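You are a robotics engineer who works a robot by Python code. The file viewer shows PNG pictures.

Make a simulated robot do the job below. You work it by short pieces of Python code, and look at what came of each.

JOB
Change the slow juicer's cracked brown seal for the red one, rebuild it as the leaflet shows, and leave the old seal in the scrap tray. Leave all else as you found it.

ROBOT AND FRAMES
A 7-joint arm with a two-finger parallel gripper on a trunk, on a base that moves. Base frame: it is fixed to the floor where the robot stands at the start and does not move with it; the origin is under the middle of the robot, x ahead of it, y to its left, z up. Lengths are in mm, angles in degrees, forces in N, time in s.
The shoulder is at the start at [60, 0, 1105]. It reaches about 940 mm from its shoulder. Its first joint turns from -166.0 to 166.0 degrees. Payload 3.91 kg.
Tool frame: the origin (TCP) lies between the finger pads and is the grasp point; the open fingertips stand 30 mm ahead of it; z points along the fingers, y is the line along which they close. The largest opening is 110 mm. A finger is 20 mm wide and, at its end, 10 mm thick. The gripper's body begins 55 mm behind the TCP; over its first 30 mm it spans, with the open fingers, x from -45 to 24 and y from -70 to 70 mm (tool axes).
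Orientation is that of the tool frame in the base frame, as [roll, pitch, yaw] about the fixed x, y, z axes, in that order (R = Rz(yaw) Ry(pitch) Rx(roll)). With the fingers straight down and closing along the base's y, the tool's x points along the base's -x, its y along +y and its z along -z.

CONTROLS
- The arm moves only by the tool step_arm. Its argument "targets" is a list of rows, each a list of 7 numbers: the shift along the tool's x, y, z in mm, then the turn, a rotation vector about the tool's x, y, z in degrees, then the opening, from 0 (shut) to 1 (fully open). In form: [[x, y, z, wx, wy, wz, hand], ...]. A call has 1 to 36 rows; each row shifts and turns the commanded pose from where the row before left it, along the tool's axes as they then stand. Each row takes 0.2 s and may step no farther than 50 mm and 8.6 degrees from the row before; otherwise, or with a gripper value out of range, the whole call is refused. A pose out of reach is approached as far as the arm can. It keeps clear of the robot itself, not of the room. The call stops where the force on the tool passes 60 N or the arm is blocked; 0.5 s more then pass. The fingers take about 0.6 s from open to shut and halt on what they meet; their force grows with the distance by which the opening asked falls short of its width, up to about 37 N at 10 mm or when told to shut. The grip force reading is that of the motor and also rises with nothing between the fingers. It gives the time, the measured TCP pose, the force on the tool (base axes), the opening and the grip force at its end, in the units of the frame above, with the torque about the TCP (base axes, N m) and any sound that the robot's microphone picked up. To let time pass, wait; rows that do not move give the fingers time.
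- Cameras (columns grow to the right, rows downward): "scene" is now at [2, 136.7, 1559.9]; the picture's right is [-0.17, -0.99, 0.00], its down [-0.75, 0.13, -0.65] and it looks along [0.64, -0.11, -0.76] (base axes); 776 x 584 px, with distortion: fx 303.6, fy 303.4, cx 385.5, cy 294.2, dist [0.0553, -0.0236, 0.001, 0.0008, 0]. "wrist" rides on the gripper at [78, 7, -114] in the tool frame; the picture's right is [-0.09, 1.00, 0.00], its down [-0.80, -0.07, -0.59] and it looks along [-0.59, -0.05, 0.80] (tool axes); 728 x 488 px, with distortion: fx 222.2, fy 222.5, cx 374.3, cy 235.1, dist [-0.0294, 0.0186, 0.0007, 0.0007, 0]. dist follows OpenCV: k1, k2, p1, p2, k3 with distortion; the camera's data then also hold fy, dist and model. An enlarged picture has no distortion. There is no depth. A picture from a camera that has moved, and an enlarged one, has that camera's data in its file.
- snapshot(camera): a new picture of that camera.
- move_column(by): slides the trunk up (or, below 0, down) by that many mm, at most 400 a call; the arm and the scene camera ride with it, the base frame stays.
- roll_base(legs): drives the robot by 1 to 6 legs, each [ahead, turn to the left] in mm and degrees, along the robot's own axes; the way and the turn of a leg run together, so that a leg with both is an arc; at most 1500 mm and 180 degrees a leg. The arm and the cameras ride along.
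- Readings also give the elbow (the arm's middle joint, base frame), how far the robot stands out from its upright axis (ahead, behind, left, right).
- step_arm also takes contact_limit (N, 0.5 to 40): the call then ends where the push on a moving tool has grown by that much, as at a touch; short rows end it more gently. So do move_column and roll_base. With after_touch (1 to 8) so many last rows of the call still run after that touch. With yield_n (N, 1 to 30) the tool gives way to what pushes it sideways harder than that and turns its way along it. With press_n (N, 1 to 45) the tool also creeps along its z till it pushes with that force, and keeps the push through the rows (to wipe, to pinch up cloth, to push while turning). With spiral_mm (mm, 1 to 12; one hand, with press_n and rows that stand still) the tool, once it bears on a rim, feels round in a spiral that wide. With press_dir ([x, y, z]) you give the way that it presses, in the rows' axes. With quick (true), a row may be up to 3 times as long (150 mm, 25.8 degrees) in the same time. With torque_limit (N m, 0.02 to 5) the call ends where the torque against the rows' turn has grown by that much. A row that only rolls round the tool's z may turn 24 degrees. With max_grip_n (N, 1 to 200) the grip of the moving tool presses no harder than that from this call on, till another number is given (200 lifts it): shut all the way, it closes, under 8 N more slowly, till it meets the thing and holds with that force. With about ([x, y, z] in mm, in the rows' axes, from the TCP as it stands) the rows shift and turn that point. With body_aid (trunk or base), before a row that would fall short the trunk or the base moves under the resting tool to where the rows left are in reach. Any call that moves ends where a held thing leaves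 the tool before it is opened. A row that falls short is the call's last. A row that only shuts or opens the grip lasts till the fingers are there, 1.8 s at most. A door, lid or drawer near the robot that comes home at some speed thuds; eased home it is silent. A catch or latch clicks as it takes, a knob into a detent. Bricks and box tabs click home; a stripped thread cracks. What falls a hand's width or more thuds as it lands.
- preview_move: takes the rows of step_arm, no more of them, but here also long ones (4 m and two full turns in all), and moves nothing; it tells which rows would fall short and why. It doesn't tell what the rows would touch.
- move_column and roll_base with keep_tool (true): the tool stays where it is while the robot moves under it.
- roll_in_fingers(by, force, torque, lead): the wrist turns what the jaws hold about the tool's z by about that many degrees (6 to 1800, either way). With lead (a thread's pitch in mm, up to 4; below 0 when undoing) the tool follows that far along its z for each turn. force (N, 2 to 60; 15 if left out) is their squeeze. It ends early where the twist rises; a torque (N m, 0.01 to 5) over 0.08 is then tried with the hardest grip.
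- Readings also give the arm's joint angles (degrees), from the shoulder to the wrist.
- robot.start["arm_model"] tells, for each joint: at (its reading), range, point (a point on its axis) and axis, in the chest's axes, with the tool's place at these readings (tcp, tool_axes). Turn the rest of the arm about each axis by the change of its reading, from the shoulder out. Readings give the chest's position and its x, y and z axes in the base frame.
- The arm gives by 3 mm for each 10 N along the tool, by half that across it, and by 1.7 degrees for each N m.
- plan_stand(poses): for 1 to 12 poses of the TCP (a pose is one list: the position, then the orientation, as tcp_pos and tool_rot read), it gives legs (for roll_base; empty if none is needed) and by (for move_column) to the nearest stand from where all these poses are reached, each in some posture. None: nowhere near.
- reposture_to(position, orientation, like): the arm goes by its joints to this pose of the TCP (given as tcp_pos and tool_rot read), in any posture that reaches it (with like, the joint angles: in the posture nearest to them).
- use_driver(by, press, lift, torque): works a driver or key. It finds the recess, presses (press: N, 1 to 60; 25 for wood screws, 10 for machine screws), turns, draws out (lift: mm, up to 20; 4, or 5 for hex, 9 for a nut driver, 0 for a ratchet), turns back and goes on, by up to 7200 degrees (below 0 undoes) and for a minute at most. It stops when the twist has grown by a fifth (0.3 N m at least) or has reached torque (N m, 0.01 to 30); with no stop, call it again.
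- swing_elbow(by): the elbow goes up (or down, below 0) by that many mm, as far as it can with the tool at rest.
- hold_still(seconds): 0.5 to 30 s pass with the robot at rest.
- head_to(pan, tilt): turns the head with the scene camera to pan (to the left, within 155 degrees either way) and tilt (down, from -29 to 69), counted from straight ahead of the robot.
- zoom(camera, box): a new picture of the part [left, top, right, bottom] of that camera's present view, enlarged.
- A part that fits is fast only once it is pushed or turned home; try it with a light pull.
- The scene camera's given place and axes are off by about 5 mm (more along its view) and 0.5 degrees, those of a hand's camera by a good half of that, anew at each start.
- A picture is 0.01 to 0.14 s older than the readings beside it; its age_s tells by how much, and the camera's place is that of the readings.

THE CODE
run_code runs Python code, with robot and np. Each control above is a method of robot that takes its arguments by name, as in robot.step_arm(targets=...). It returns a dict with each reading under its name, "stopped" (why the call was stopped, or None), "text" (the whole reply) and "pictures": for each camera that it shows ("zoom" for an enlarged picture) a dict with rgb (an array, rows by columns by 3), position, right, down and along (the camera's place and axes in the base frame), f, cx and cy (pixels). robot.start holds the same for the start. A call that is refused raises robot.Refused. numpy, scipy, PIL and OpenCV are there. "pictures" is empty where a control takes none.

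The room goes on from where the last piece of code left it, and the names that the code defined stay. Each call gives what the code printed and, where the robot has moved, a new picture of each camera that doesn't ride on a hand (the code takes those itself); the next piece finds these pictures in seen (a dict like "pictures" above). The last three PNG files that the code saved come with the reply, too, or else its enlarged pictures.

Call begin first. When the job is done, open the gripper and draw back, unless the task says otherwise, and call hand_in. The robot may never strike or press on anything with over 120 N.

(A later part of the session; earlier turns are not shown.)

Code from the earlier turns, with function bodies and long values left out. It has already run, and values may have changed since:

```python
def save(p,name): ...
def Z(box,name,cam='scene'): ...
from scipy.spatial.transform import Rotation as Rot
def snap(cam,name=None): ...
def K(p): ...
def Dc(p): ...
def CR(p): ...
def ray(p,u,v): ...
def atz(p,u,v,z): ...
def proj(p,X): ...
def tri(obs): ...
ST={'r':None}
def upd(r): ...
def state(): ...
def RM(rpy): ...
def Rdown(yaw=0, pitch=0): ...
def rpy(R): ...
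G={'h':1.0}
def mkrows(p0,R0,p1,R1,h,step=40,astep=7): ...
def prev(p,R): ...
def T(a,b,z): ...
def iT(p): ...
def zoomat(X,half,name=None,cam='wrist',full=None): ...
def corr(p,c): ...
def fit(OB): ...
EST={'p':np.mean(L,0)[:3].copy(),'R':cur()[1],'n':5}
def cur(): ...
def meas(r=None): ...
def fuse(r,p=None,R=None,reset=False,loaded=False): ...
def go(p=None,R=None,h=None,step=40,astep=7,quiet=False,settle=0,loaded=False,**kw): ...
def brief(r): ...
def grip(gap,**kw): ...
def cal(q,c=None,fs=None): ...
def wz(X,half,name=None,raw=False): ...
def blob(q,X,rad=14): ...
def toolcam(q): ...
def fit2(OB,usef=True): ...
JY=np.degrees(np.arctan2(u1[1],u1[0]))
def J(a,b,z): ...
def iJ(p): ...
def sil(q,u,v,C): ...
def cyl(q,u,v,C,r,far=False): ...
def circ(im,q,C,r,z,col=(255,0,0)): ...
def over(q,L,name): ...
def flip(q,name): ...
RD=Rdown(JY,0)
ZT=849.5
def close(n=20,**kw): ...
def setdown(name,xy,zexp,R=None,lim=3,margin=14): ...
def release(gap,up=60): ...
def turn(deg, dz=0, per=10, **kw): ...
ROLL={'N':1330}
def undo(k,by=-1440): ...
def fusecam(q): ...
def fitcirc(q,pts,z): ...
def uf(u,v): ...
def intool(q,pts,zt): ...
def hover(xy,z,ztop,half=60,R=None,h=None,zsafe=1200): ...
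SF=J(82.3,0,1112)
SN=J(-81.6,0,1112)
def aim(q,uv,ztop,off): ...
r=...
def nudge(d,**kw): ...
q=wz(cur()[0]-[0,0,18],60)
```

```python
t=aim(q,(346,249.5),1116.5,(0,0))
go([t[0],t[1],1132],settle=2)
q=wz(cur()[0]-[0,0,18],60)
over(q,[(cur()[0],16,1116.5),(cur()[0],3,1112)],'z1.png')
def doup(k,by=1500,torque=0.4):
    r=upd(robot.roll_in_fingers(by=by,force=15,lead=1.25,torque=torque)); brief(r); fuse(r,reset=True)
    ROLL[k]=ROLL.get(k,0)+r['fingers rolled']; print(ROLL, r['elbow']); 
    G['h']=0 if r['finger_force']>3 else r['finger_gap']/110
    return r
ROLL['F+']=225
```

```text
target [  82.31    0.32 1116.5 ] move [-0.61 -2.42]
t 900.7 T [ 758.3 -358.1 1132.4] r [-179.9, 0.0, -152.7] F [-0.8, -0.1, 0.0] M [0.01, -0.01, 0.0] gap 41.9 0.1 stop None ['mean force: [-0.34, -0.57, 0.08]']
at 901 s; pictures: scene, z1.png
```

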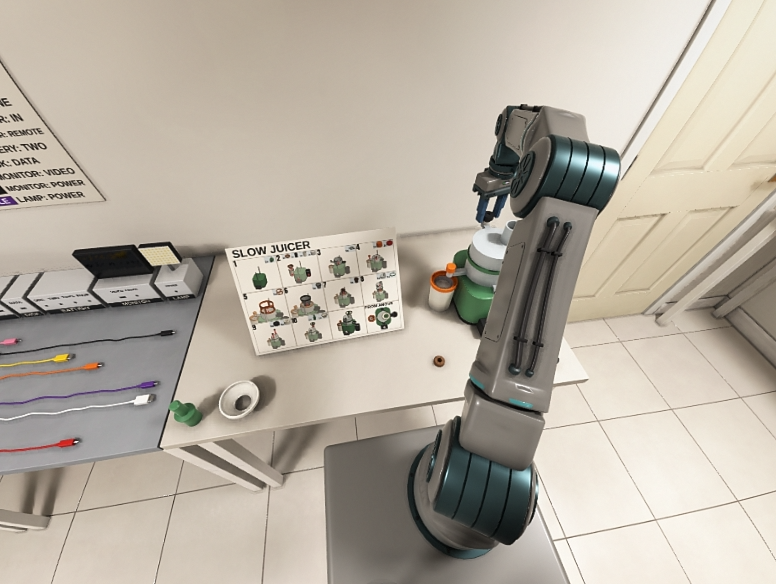

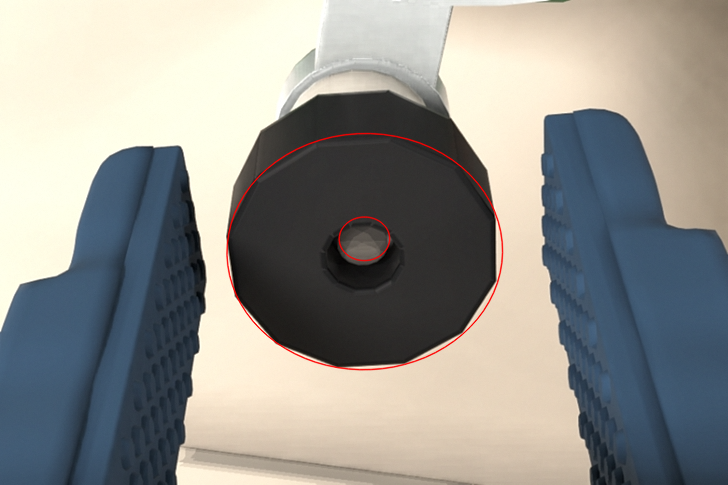

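```python
r=doup('F+',by=1500,torque=0.15)
q=wz(cur()[0]-[0,0,18],60,'z1.png')
```

```text
t 960.1 T [ 758.3 -360.2 1128.8] r [-179.2, -0.6, -3.8] F [0.6, -0.1, 0.6] M [-0.02, 0.01, -0.02] gap 47.4 0.1 stop None ['mean force: [-0.13, -0.13, -0.47]', 'fingers rolled: 1110.0', 'strokes: 7']
{'N': 1510.0, 'F': 1450.0, 'F+': 1335.0} [498.0, -39.7, 1388.3]
at 960 s; pictures: scene, z1.png
```

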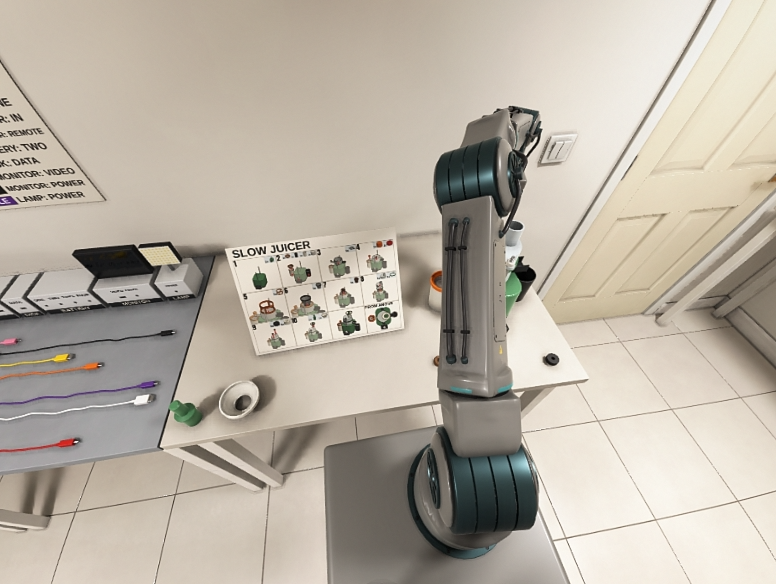

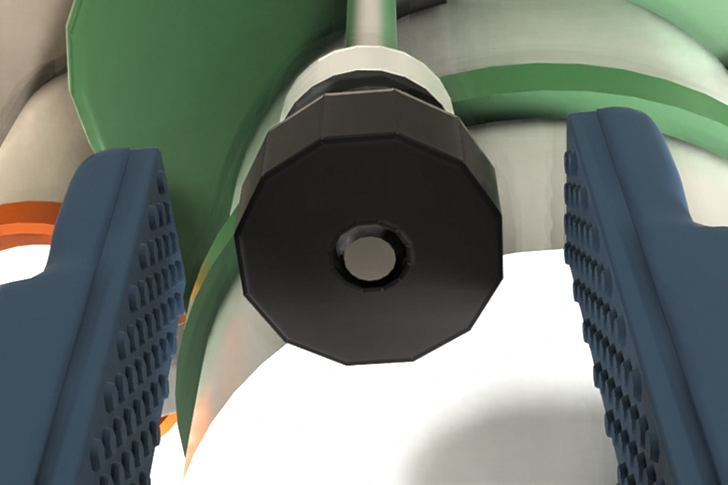

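```python
r=doup('F+',by=500,torque=0.15)
q=wz(cur()[0]-[0,0,18],60,'z1.png'); print(r['joint angles'])
```

```text
t 995.8 T [ 757.7 -358.6 1124.9] r [179.5, -0.3, 113.2] F [0.0, 0.3, 0.3] M [0.0, -0.02, -0.01] gap 46.8 0.1 stop the twist at the wrist rose to the torque asked for ['mean force: [-0.24, -0.05, 0.36]', 'fingers rolled: 303.0', 'strokes: 4', 'stopped: the twist at the wrist rose to the torque asked for']
{'N': 1510.0, 'F': 1450.0, 'F+': 1638.0} [486.1, -84.9, 1402.0]
[17.1, 45.1, -13.9, 63.9, 11.1, 71.9, 49.7]
at 996 s; pictures: scene, z1.png
```

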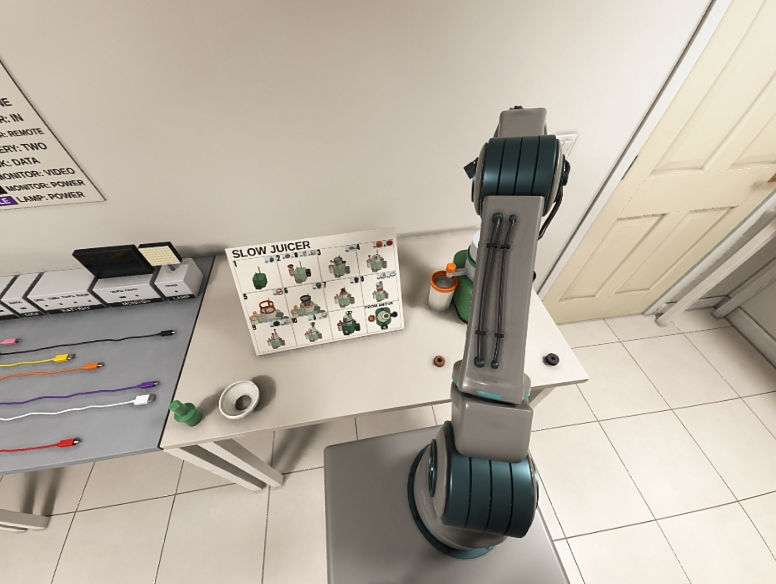

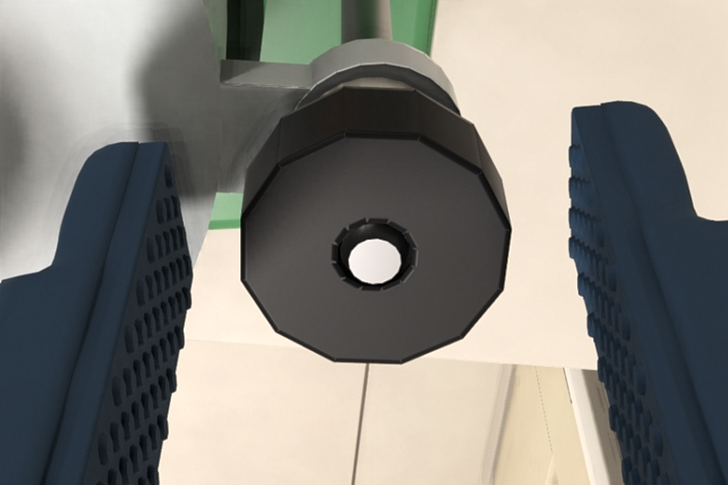

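```python
go(cur()[0]+[0,0,30],step=8,quiet=True)
X=T(435,-480,0)
q=hover(X,903,865.5,h=46/110,zsafe=1210)
over(q,[(X,16,865.7),(X,4.3,865.7)],'z2.png')
```

```text
t 1005.0 T [ 435.  -479.8  903. ] r [179.8, 0.0, -167.4] F [0.6, -0.2, 0.2] M [-0.06, -0.01, 0.0] gap 46.1 0.0 stop None ['mean force: [0.0, 0.19, 0.13]']
at 1005 s; pictures: scene, z2.png
```

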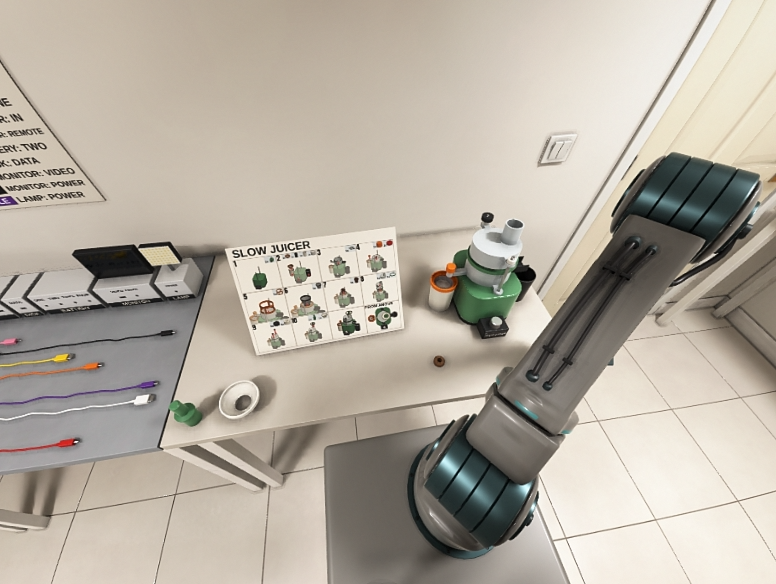

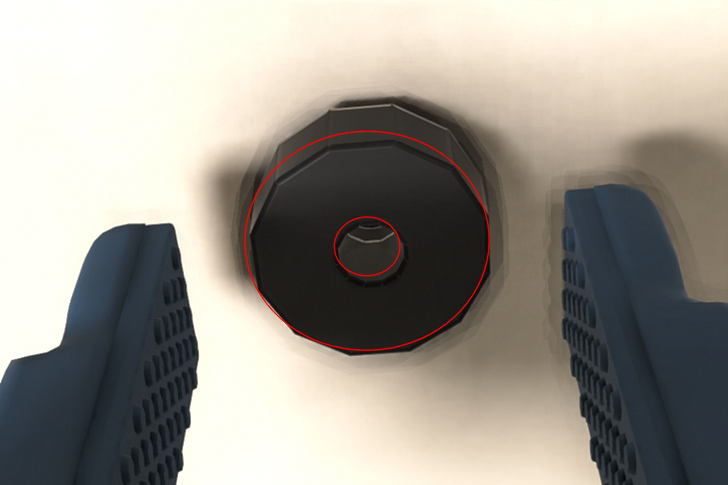

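```python
C=atz(q,371,254,865.7); print(iT(C))
go([C[0],C[1],882],RD,step=3,settle=1,contact_limit=4)
close(30)
go(cur()[0]+[0,0,20],step=6,settle=1)
NP=wz(cur()[0]-[0,0,18],60,'z1.png')
RN=Rdown(JY+100)
go([cur()[0][0],cur()[0][1],1210],quiet=True)
go([SN[0],SN[1],1210],Rdown(JY+50),quiet=True)
q=hover(SN,1183,1125,R=RN,zsafe=1210); save(q,'z2.png'); print(ST['r']['joint angles'])
```

```text
[ 436.2  -479.54  865.7 ]
t 1007.0 T [ 435.8 -479.4  882. ] r [179.8, 0.0, -167.4] F [1.0, -0.7, -0.6] M [0.0, 0.01, 0.02] gap 46.1 0.1 stop None 
t 1008.4 T [ 435.9 -479.4  881.7] r [179.8, 0.1, -167.4] F [0.1, -0.6, 0.3] M [0.0, 0.0, -0.01] gap 30.3 28.0 stop None ['mean force: [-0.15, -0.23, -0.09]']
t 1009.6 T [ 435.3 -477.3  902.3] r [179.9, 0.0, -167.4] F [-0.2, -0.9, 0.8] M [0.02, 0.01, 0.0] gap 30.3 27.7 stop None 
t 1017.5 T [ 594.2 -357.3 1182.4] r [-179.8, 0.3, -67.6] F [-0.3, 0.7, -0.6] M [0.01, 0.0, 0.0] gap 30.3 28.3 stop None ['mean force: [-0.14, -0.25, -0.34]']
[41.9, 19.6, 12.9, 96.7, -4.4, 64.3, -126.7]
at 1018 s; pictures: scene, z1.png, z2.png
```

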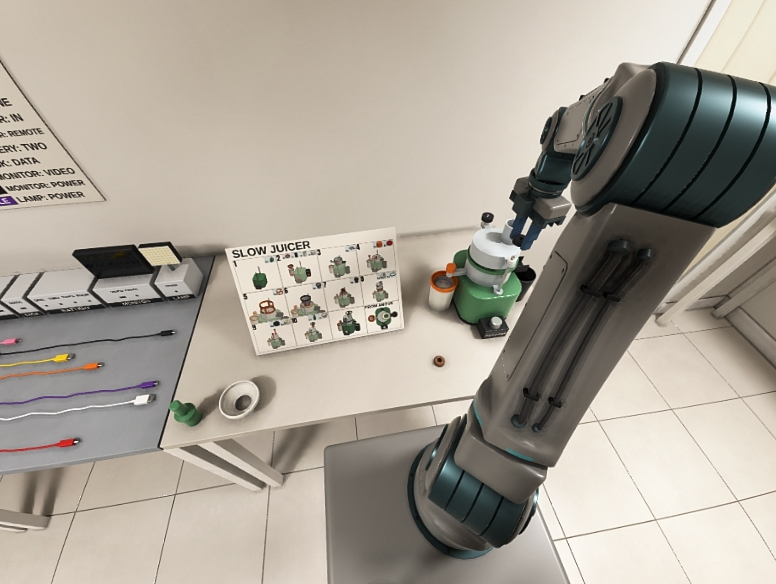

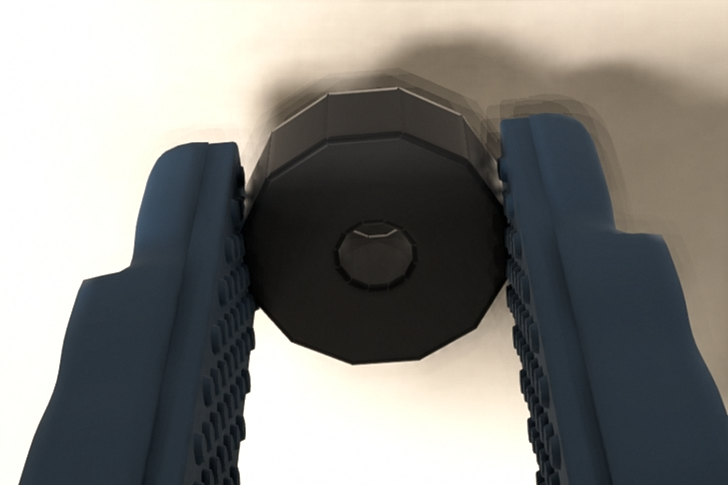

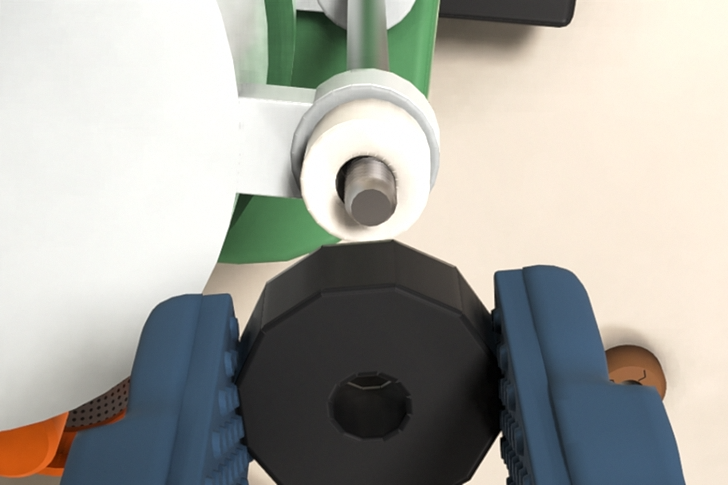

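```python
go([SN[0],SN[1],1210],Rdown(JY+50),quiet=True)
go(T(435,-480,1170),RD,quiet=True)
r=setdown('nutN',T(435,-480,0),ZT+32)
if r['stopped']: release(44,50)
go(T(460,-430,1150),RD,h=1,quiet=True)
go(J(-185,-70,1120),Rdown(JY+22,48),settle=2)
V5=wz(J(-20,-10,1090),130,'z1.png')
```

```text
touch [ 434.86 -479.67  882.2 ] [0.6, -0.7, 1.4] 30.3
t 1027.8 T [ 434.8 -479.7  881.2] r [179.7, 0.0, -167.3] F [0.7, 1.0, 0.3] M [-0.04, 0.0, 0.02] gap 44.2 0.0 stop None ['mean force: [-0.26, -0.32, -0.06]']
t 1028.9 T [ 435. -480.  932.] r [179.7, 0.0, -167.3] F [-0.4, -0.3, -0.1] M [-0.03, 0.02, 0.01] gap 44.2 0.0 stop None 
t 1033.0 T [ 489.1 -424.9 1120. ] r [-179.8, 47.9, -145.2] F [-0.2, 0.1, 0.3] M [0.02, 0.02, -0.03] gap 109.6 0.2 stop None ['mean force: [-0.12, 0.08, -0.07]']
at 1033 s; pictures: scene, z1.png
```

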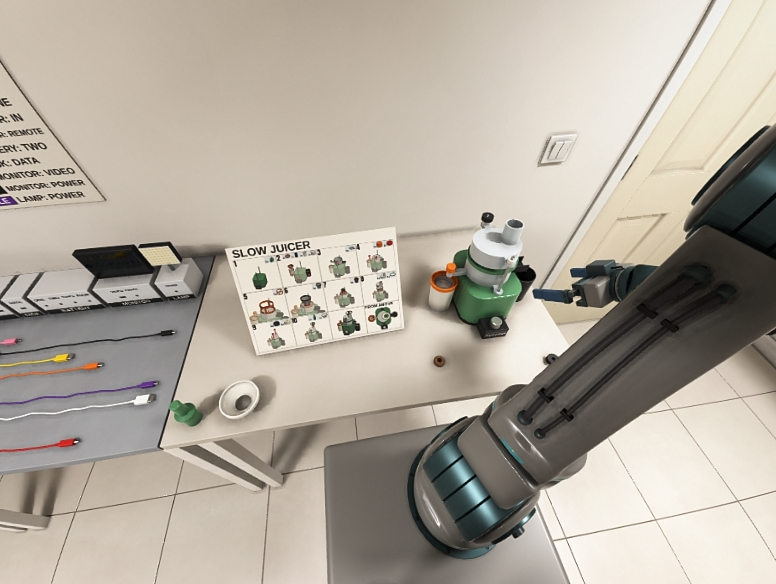

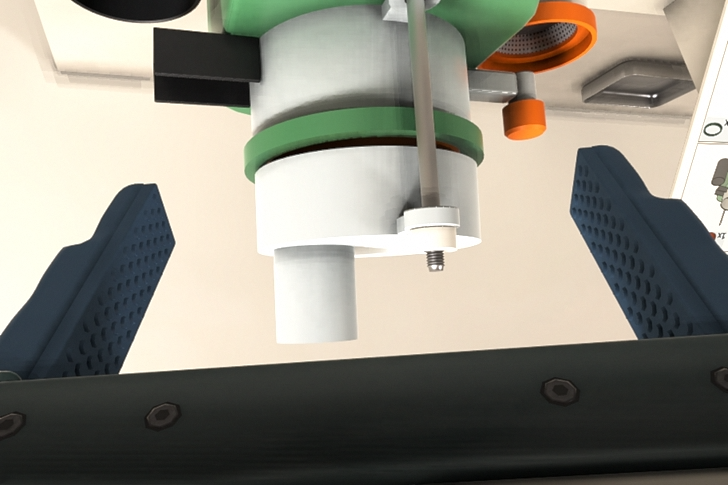

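```python
go(J(-185,-70,1215),RD,h=44/110,quiet=True)
q=hover(SF,1150,1112,R=Rdown(JY-45),zsafe=1215)
over(q,[(SF,16,1113),(SF,3,1112)],'z1.png')
```

```text
t 1039.6 T [ 759.5 -357.2 1151.5] r [180.0, 0.1, 147.3] F [0.4, 0.1, 0.7] M [-0.02, 0.02, -0.01] gap 43.9 0.0 stop None ['mean force: [-0.35, 0.53, -0.14]']
at 1040 s; pictures: scene, z1.png
```

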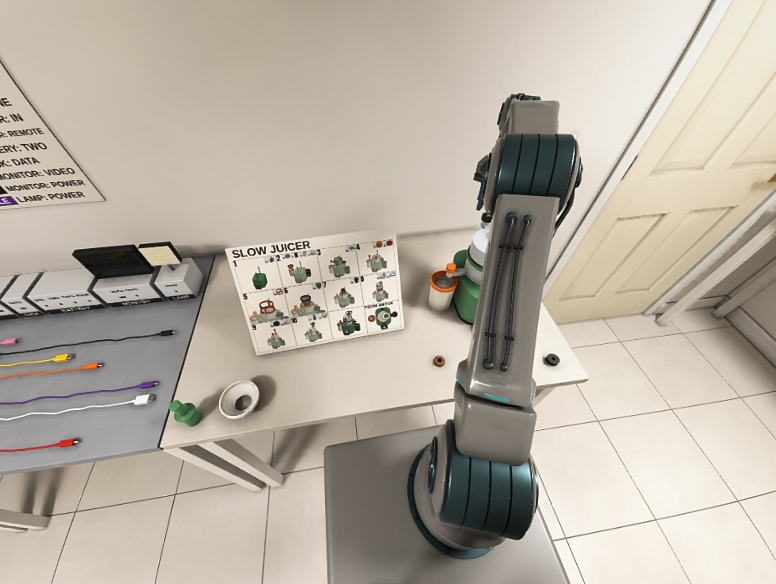

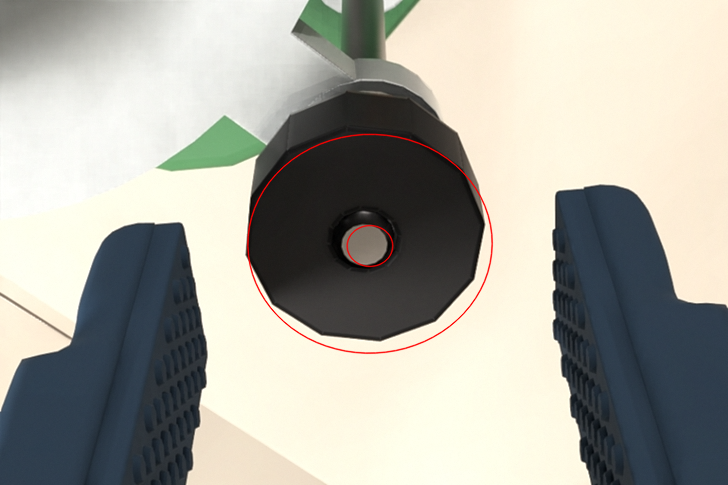

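```python
t=aim(q,(364.5,245),1112,(0,0))
go([t[0],t[1],1150],Rdown(JY-60),quiet=True)
go([t[0],t[1],1128],step=6,settle=1,contact_limit=5)
for k in range(2):
    close(30)
    turn(-60,dz=-0.2,per=6,torque_limit=1.0)
    turn(-120,dz=-0.4,per=12,torque_limit=1.0)
    release(42,0)
    if k==0:
        turn(180,per=20)
q=wz(cur()[0]-[0,0,18],60,'z1.png')
ROLL['F+']-=360
go(cur()[0]+[0,0,30],step=8,quiet=True)
go([SF[0],SF[1],1215],Rdown(JY+60),quiet=True)
go(J(-185,-70,1215),RD,h=1,quiet=True)
go(J(-185,-70,1120),Rdown(JY+22,48),settle=2)
V5=wz(J(-20,-10,1090),130,'z2.png')
```

```text
target [  81.73   -0.34 1112.  ] move [-0.79 -0.62]
t 1041.8 T [ 757.8 -358.8 1129.1] r [180.0, 0.0, 132.7] F [-0.4, 1.4, 1.1] M [0.0, 0.03, 0.01] gap 43.9 0.0 stop None 
t 1043.0 T [ 758.3 -360.8 1128.4] r [180.0, 0.1, 132.8] F [3.4, 0.4, -0.4] M [0.01, 0.02, 0.01] gap 30.3 27.9 stop None ['mean force: [1.56, 0.47, 0.06]']
t 1045.5 T [ 758.4 -360.6 1128.6] r [-179.8, 0.1, -167.3] F [2.0, 1.6, 0.4] M [-0.29, -0.03, -0.01] gap 30.3 27.7 stop None ['mean force: [2.25, 1.0, 0.16]']
t 1048.0 T [ 757.7 -359.4 1129.1] r [-179.9, 0.0, -47.3] F [4.3, 0.8, 0.4] M [0.01, 0.0, -0.05] gap 30.3 27.3 stop None ['mean force: [3.72, 0.72, 0.86]']
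t 1049.0 T [ 756.5 -359.3 1128.9] r [179.9, 0.0, -47.4] F [-0.7, -0.1, 0.1] M [0.0, 0.0, 0.02] gap 42.2 0.2 stop None ['mean force: [0.81, 0.2, 0.33]']
t 1051.4 T [ 758.6 -358.2 1126.7] r [179.8, -0.1, 132.4] F [-0.4, -0.1, 0.6] M [0.03, 0.05, 0.0] gap 42.2 0.0 stop None ['mean force: [0.31, 0.35, -0.04]']
t 1052.6 T [ 758.5 -358.2 1126.8] r [179.9, 0.0, 132.6] F [-0.4, -0.3, -0.5] M [0.0, -0.07, -0.05] gap 30.1 27.3 stop None ['mean force: [-0.25, -0.21, 0.37]']
t 1055.1 T [ 757.2 -359.7 1128.1] r [179.7, -0.1, -167.2] F [-0.9, -0.6, 0.3] M [0.06, 0.04, -0.01] gap 30.1 27.0 stop None ['mean force: [-0.12, -0.45, 0.18]']
t 1057.6 T [ 759.7 -360.  1128.7] r [179.8, 0.0, -47.2] F [5.6, -0.5, -0.2] M [-0.27, 0.03, -0.03] gap 30.1 26.8 stop None ['mean force: [5.68, -0.87, -0.26]']
t 1059.5 T [ 758.5 -360.3 1128.1] r [179.5, 0.0, -46.6] F [0.8, -0.4, -0.3] M [-0.02, -0.01, 0.0] gap 42.2 0.0 stop None ['mean force: [0.77, -0.06, 0.12]']
t 1067.4 T [ 491.9 -426.3 1121.2] r [179.6, 47.9, -145.7] F [0.0, -0.3, -0.1] M [0.0, 0.02, 0.03] gap 109.8 0.0 stop None ['mean force: [-0.37, -0.05, 0.0]']
at 1067 s; pictures: scene, z1.png, z2.png
```

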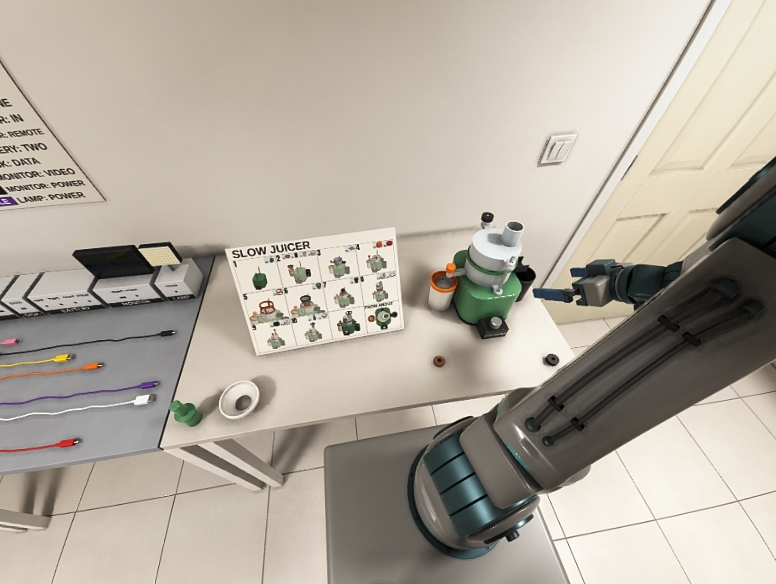

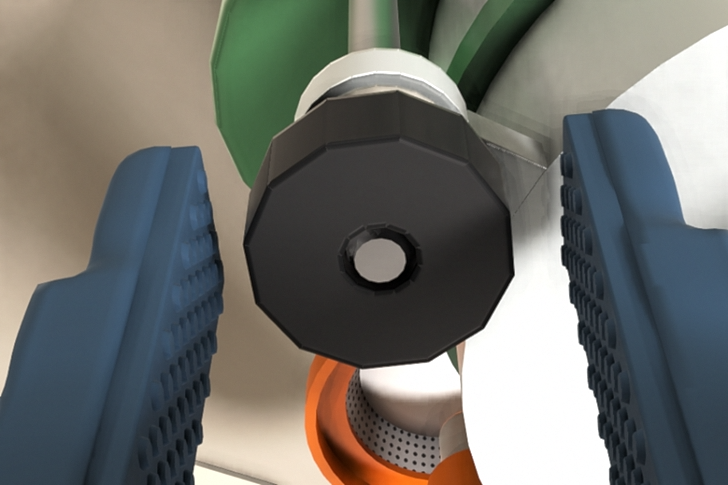

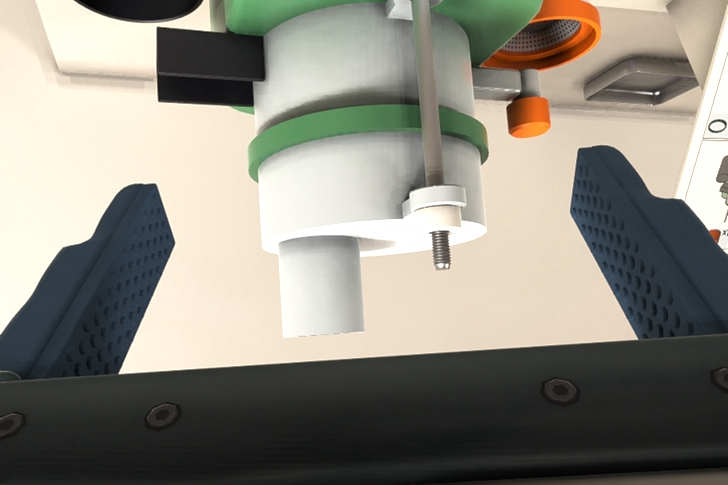

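```python
go(T(460,-430,1150),RD,h=46/110,quiet=True)
X=T(435,-480,0)
q=hover(X,903,865.5,h=46/110,zsafe=1100)
over(q,[(X,16,865.7),(X,4.3,865.7)],'z2.png')
```

```text
t 1073.7 T [ 436.6 -478.7  903.1] r [-179.8, -0.3, -167.4] F [0.0, 0.9, 0.3] M [0.01, 0.0, -0.03] gap 45.8 0.1 stop None ['mean force: [0.18, 0.28, 0.02]']
at 1074 s; pictures: scene, z2.png
```

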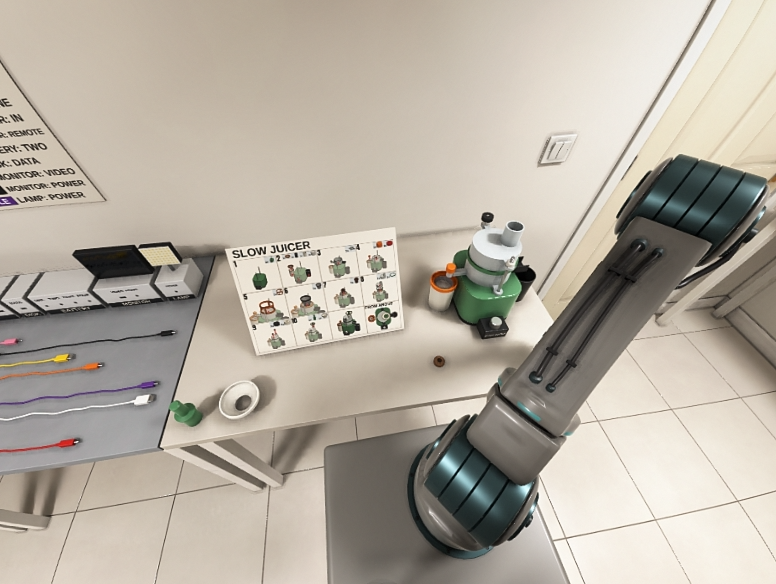

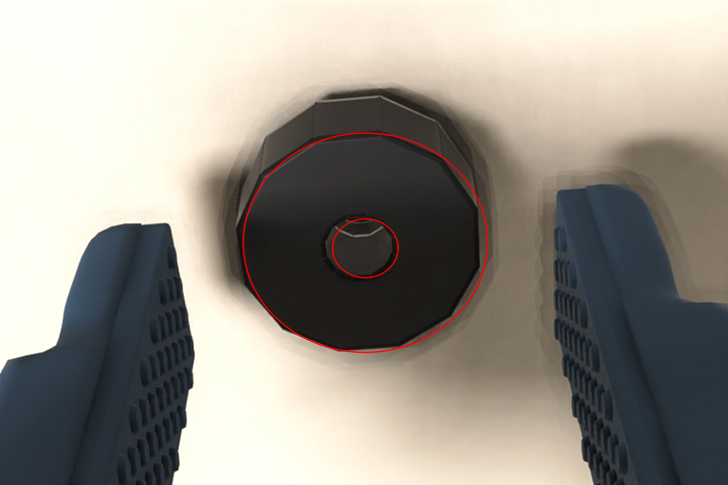

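```python
C=atz(q,358,248,865.7); print(iT(C))
go([C[0],C[1],882],RD,step=3,settle=1,contact_limit=4)
close(30)
go(cur()[0]+[0,0,20],step=6,settle=1)
NP=wz(cur()[0]-[0,0,18],60,'z1.png')
go([cur()[0][0],cur()[0][1],1210],quiet=True)
go([SN[0],SN[1],1210],Rdown(JY+50),quiet=True)
q=hover(SN,1183,1125,R=RN,zsafe=1210); save(q,'z2.png'); print(ST['r']['joint angles'])
```

```text
[ 434.87 -480.89  865.7 ]
t 1075.7 T [ 435.6 -480.7  881.5] r [-179.8, -0.2, -167.4] F [-0.6, 0.5, -1.0] M [0.03, 0.02, 0.01] gap 45.8 0.2 stop None 
t 1077.1 T [ 435.9 -480.6  881.1] r [-179.8, -0.2, -168.0] F [0.9, 0.6, 0.2] M [0.01, -0.02, 0.01] gap 30.3 27.9 stop None ['mean force: [0.14, -0.16, -0.18]']
t 1078.3 T [ 433.9 -481.4  901.1] r [-179.8, -0.2, -168.0] F [0.8, -0.6, -0.1] M [-0.02, 0.03, 0.0] gap 30.3 28.2 stop None 
t 1086.5 T [ 595.2 -358.2 1182.7] r [179.7, 0.1, -67.7] F [-0.5, -0.3, -0.8] M [0.0, 0.04, -0.03] gap 30.3 27.9 stop None ['mean force: [-0.06, -0.03, -0.18]']
[46.3, 20.4, 18.6, 96.6, -7.1, 64.4, -124.7]
at 1087 s; pictures: scene, z1.png, z2.png
```

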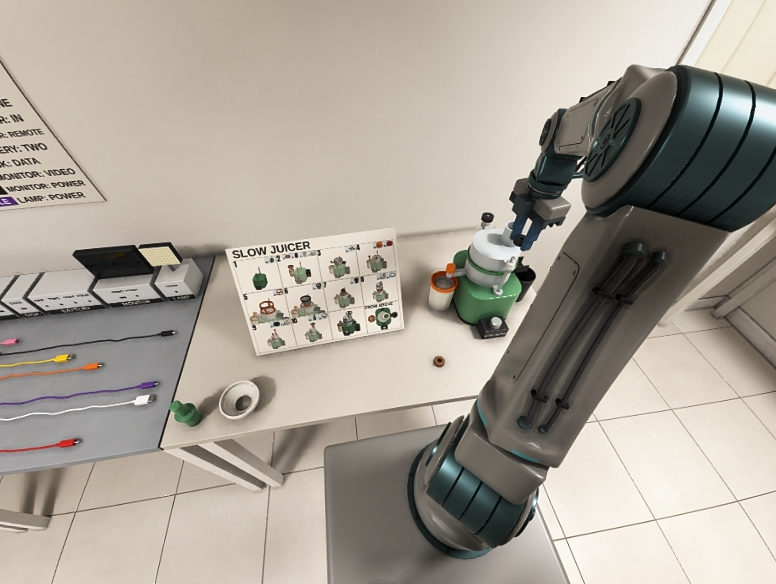

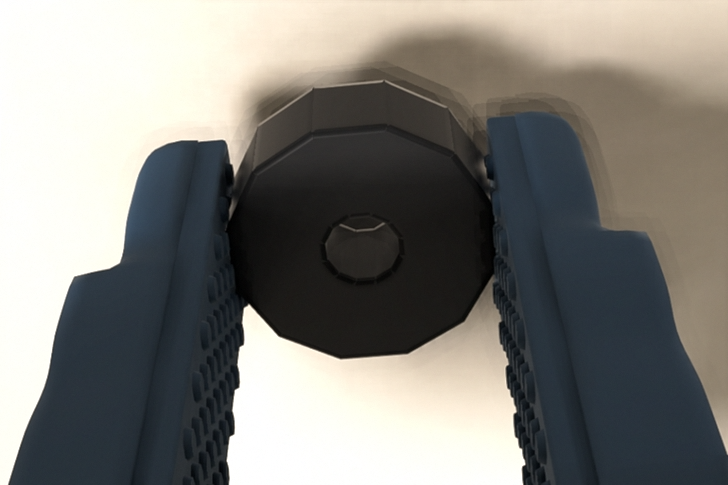

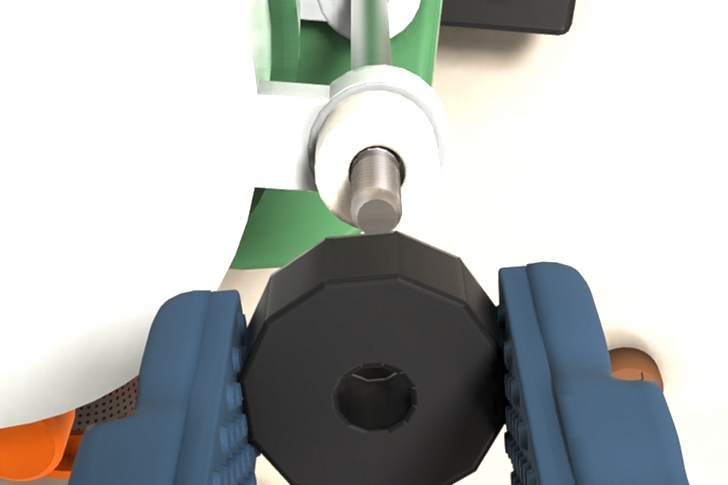

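```python
hole=intool(NP,[(322,250),(404,247),(362,213),(363,285)],16.0); print(hole)
t=aim(q,(376.5,217),1112,hole[0]); p=cur()[0]; t=p+0.8*(t-p)
go([t[0],t[1],1149],RN,step=4,settle=1,contact_limit=3)
r=go([t[0],t[1],1130],RN,step=1.5,settle=2,contact_limit=7)
q=wz(cur()[0]-[0,0,18],60)
p0,R0=q['tool']; NC=p0+R0@np.array([hole[0][0],hole[0][1],0])
over(q,[(NC,12,1079),(NC,12,1087),(NC,10,1097)],'z1.png')
```

```text
(array([ 0.65, -0.08]), np.float64(4.878297853445864))
target [ -83.32    0.78 1112.  ] move [-2.07  1.66]
t 1088.8 T [ 594.  -354.7 1148. ] r [179.7, 0.1, -67.7] F [0.4, 0.2, 0.0] M [0.02, 0.01, 0.0] gap 30.3 29.2 stop None 
t 1090.9 T [ 593.  -355.3 1142.9] r [-179.7, 0.0, -67.7] F [0.7, -0.8, 0.3] M [0.0, -0.04, 0.01] gap 30.3 27.9 stop stopped in row 8: the force on the tool changed by as much as was asked; the commanded pose now lies on the row's line, as far along as the tool got ["stopped in row 8: the force on the tool changed by as much as was asked; the commanded pose now lies on the row's line, as far along as the tool got"]
at 1091 s; pictures: scene, z1.png
```

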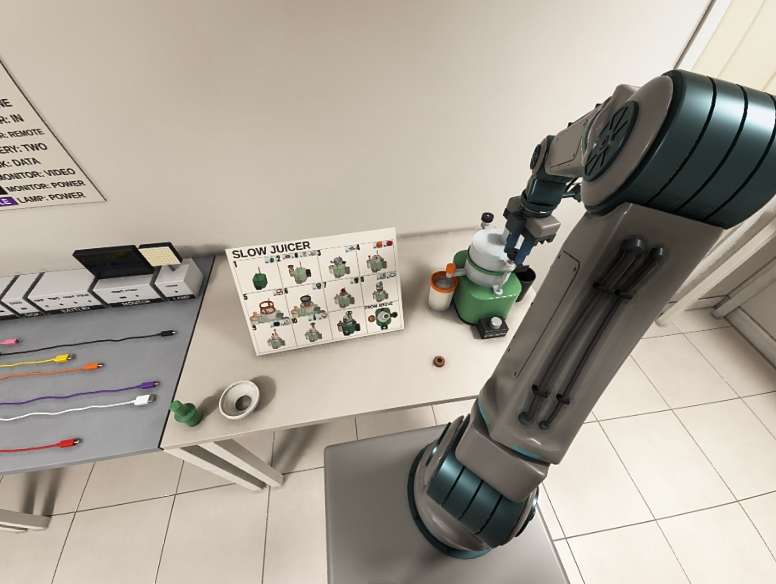

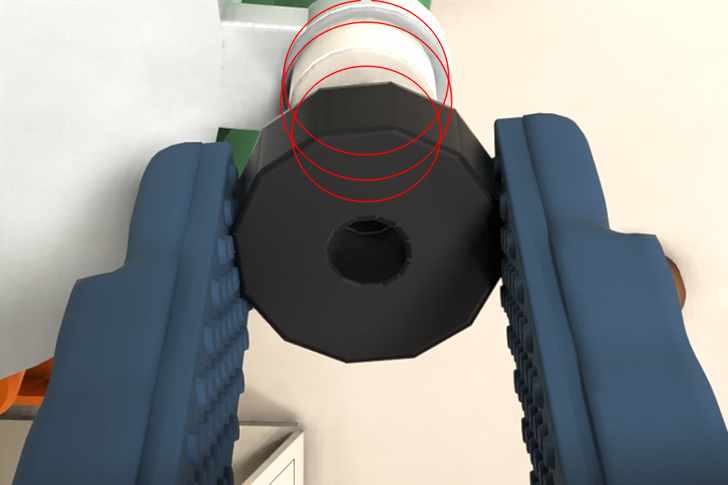

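```python
def chk(name='z1.png'):
    q=wz(cur()[0]-[0,0,30],60)
    p0,R0=q['tool']; NC=p0+R0@np.array([hole[0][0],hole[0][1],0])
    over(q,[(NC,12,1079),(NC,12,1087),(NC,10,1097)],name); return q
nudge([0,0,2.5])
nudge(cur()[1]@np.array([1.6,-0.2,0]))
q=chk()
```

```text
t 1091.7 T [ 593.2 -355.9 1145.3] r [-179.7, 0.0, -67.7] F [0.1, -0.3, -0.3] M [-0.03, -0.01, 0.01] gap 30.3 28.5 stop None ['mean force: [0.41, -0.05, -0.24]']
t 1092.6 T [ 593.8 -357.  1144.7] r [-179.7, 0.0, -67.7] F [0.6, -0.9, 0.3] M [-0.01, -0.01, 0.0] gap 30.3 28.1 stop None ['mean force: [0.31, 0.05, 0.26]']
at 1093 s; pictures: scene, z1.png
```

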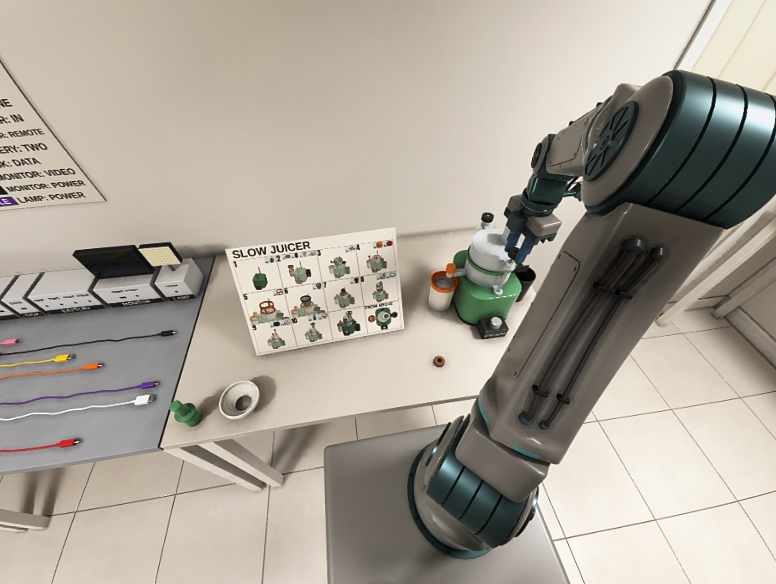

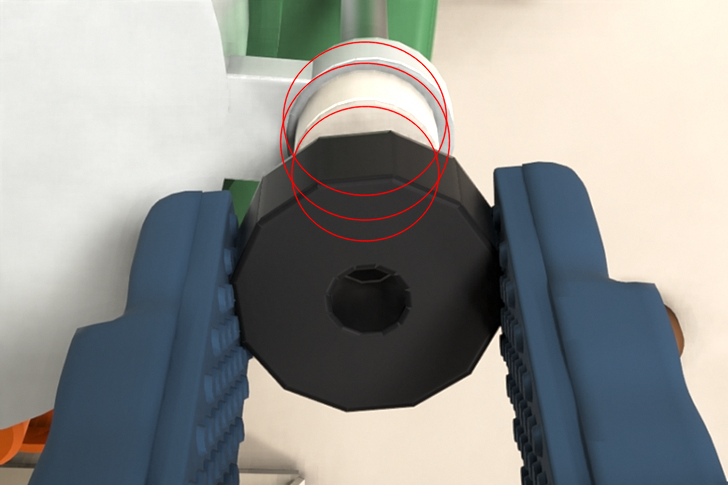

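```python
nudge(cur()[1]@np.array([0.4,0.3,0]))
r=upd(robot.step_arm(targets=[[0,0,0,0,0,0,0]]*6,press_n=6,spiral_mm=1.5,max_grip_n=35)); brief(r); fuse(r,reset=True)
q=wz(cur()[0]-[0,0,18],60,'z1.png')
```

```text
t 1093.5 T [ 592.5 -357.1 1144.8] r [-179.7, 0.0, -67.7] F [-0.4, -0.8, -0.2] M [-0.02, 0.03, -0.01] gap 30.3 28.7 stop None ['mean force: [-0.11, 0.15, -0.23]']
t 1097.6 T [ 594.5 -356.2 1131.1] r [-179.8, 0.1, -67.7] F [-0.5, 0.8, -0.3] M [0.01, -0.01, 0.01] gap 29.8 36.3 stop stopped in row 6: it sank and bears again, or is held from two sides; the commanded pose is now the measured one ['mean force: [0.1, 0.28, 3.54]', 'the tool went since the first touch: [0.9, 1.4, -11.5]', 'stopped in row 6: it sank and bears again, or is held from two sides; the commanded pose is now the measured one']
at 1098 s; pictures: scene, z1.png
```

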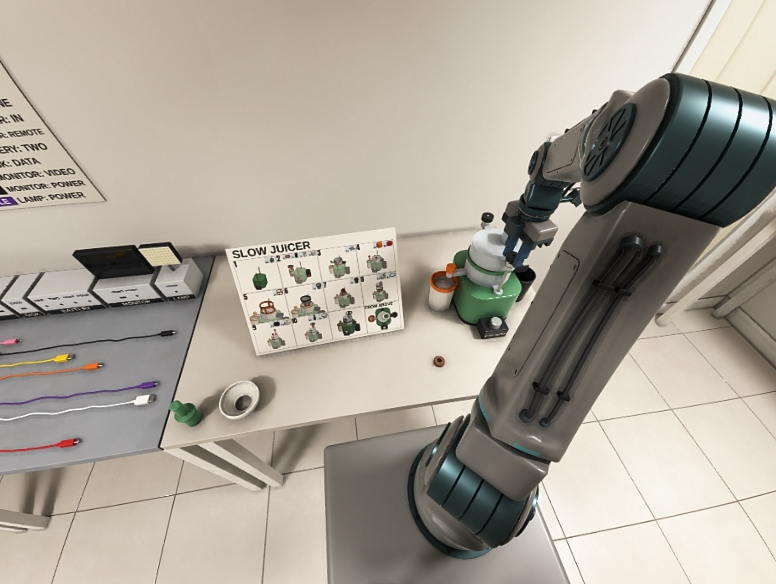

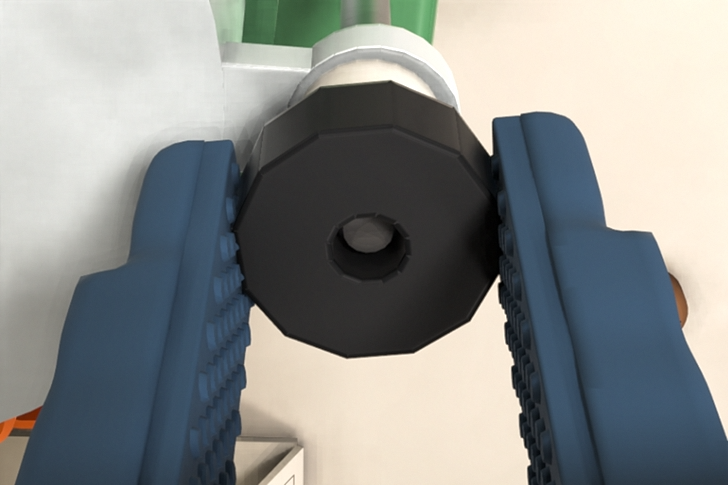

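```python
for i in range(3):
    r=upd(robot.step_arm(targets=[[0,0,0,0,0,7.5,0]]*10,press_n=4,about=[0.6,0,0],torque_limit=0.4)); brief(r); fuse(r,reset=True)
    if r['stopped']: break
ROLL['N+']=225
release(42,0); fuse(ST['r'],reset=True)
go([cur()[0][0],cur()[0][1],1132],Rdown(JY-5),settle=2)
q=wz(cur()[0]-[0,0,18],60)
over(q,[(cur()[0],16,1116.5),(cur()[0],3,1112)],'z1.png')
```

```text
t 1100.0 T [ 595.  -356.2 1131.9] r [-179.8, 0.1, -142.6] F [0.5, 0.3, 4.3] M [0.09, 0.05, 0.04] gap 29.8 36.7 stop None 
t 1102.5 T [ 595.5 -357.9 1131. ] r [-179.9, 0.1, 142.1] F [1.2, -1.1, 3.3] M [-0.02, -0.01, 0.04] gap 29.8 36.5 stop None 
t 1104.9 T [ 593.7 -358.  1130.1] r [-180.0, 0.2, 67.3] F [0.2, -2.3, 3.2] M [0.0, 0.05, 0.03] gap 29.8 36.6 stop None 
t 1106.3 T [ 593.7 -358.  1130.1] r [-180.0, 0.2, 67.2] F [0.0, 0.3, 0.1] M [0.02, 0.02, 0.01] gap 41.9 0.1 stop None ['mean force: [0.05, -0.42, 0.33]']
t 1110.4 T [ 593.4 -357.8 1132.3] r [179.6, 0.0, -172.4] F [0.5, 0.4, 0.0] M [0.0, -0.01, 0.02] gap 41.9 0.0 stop None ['mean force: [0.01, -0.21, -0.44]']
at 1110 s; pictures: scene, z1.png
```

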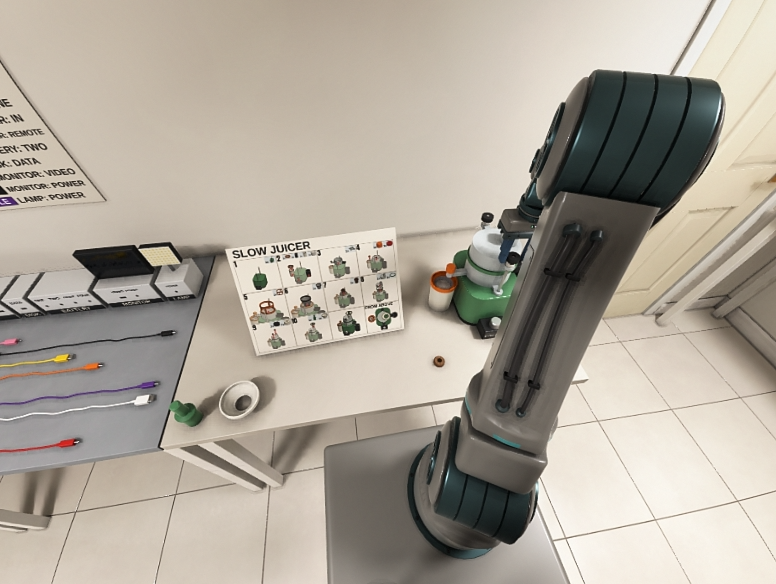

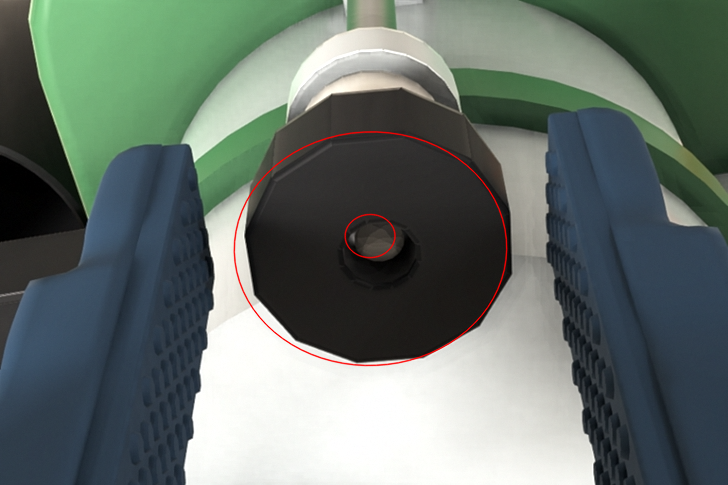

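```python
t=aim(q,(380,254),1116.5,(0,0)); p=cur()[0]; t=p+0.7*(t-p)
go([t[0],t[1],1132],settle=2)
r=doup('N+',by=1100,torque=0.1)
q=wz(cur()[0]-[0,0,18],60,'z1.png')
```

```text
target [ -82.28   -0.05 1116.5 ] move [0.04 1.18]
t 1111.1 T [ 595.1 -356.3 1131.3] r [179.6, 0.0, -172.5] F [-0.1, -0.3, -0.3] M [0.03, 0.01, -0.01] gap 41.9 0.0 stop None ['mean force: [-0.06, -0.26, 0.08]']
t 1170.7 T [ 594.1 -356.6 1127.8] r [-179.8, -0.4, -12.8] F [-0.1, 0.7, -0.2] M [0.03, 0.0, 0.0] gap 47.2 0.0 stop None ['mean force: [-0.05, -0.1, -0.1]', 'fingers rolled: 1100.0', 'strokes: 7']
{'N': 1510.0, 'F': 1450.0, 'F+': 1278.0, 'N+': 1325.0} [411.3, -1.4, 1470.5]
at 1171 s; pictures: scene, z1.png
```

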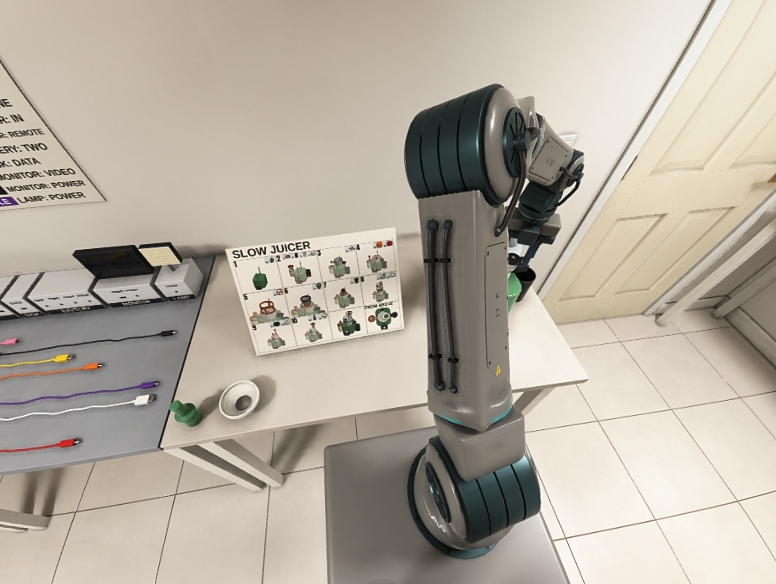

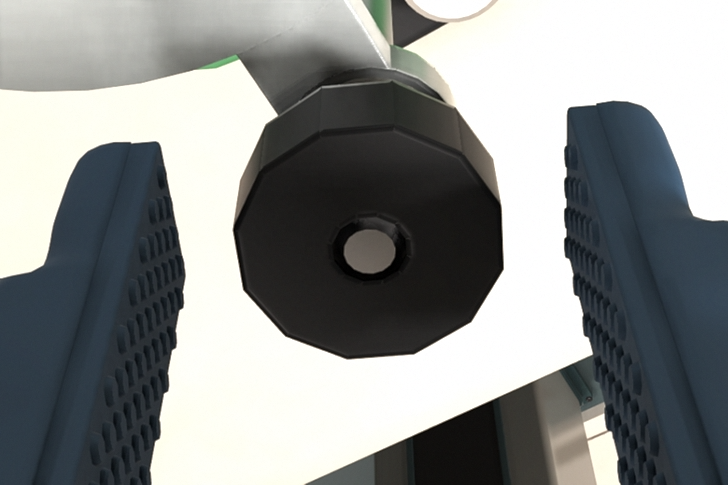

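```python
def creep(k,total,step=15,tmax=0.12):
    out=[]
    for i in range(int(total/step)):
        p0,R0=cur()
        r=upd(robot.step_arm(targets=[[0,0,step/360*1.25/2,0,0,step/2,0]]*2+[[0,0,0,0,0,0,0]]*2))
        EST['p']=p0+R0[:,2]*step/360*1.25; EST['R']=R0@Rot.from_euler('z',step,degrees=True).as_matrix()
        ROLL[k]+=step; tz=r['wrist_torque'][2]
        out.append((ROLL[k],tz,r['finger_gap'],np.round(r['mean force'],0).tolist()))
        if any(w in r['text'] for w in ('sound','crack','click','thud')): print(r['text'])
        if tz>tmax or r['stopped']: break
    for o in out: print(o)
    return r
close(35)
r=creep('N+',60)
release(42,0)
go(cur()[0]+[0,0,30],step=8,quiet=True)
q=hover(SF,1150,1112,R=Rdown(JY+90),zsafe=1200)
over(q,[(SF,16,1113),(SF,3,1112)],'z1.png')
```

```text
t 1171.7 T [ 594.  -356.7 1127.7] r [-179.8, -0.4, -12.8] F [0.5, 0.1, 0.0] M [-0.05, -0.01, 0.0] gap 29.8 37.9 stop None ['mean force: [-0.27, -0.19, 0.25]']
Traceback (most recent call last):
  File "code129", line 15, in <module>
    r=creep('N+',60)
  File "code129", line 9, in creep
    out.append((ROLL[k],tz,r['finger_gap'],np.round(r['mean force'],0).tolist()))
                                                    ~^^^^^^^^^^^^^^
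KeyError: 'mean force'
at 1175 s; pictures: scene
```

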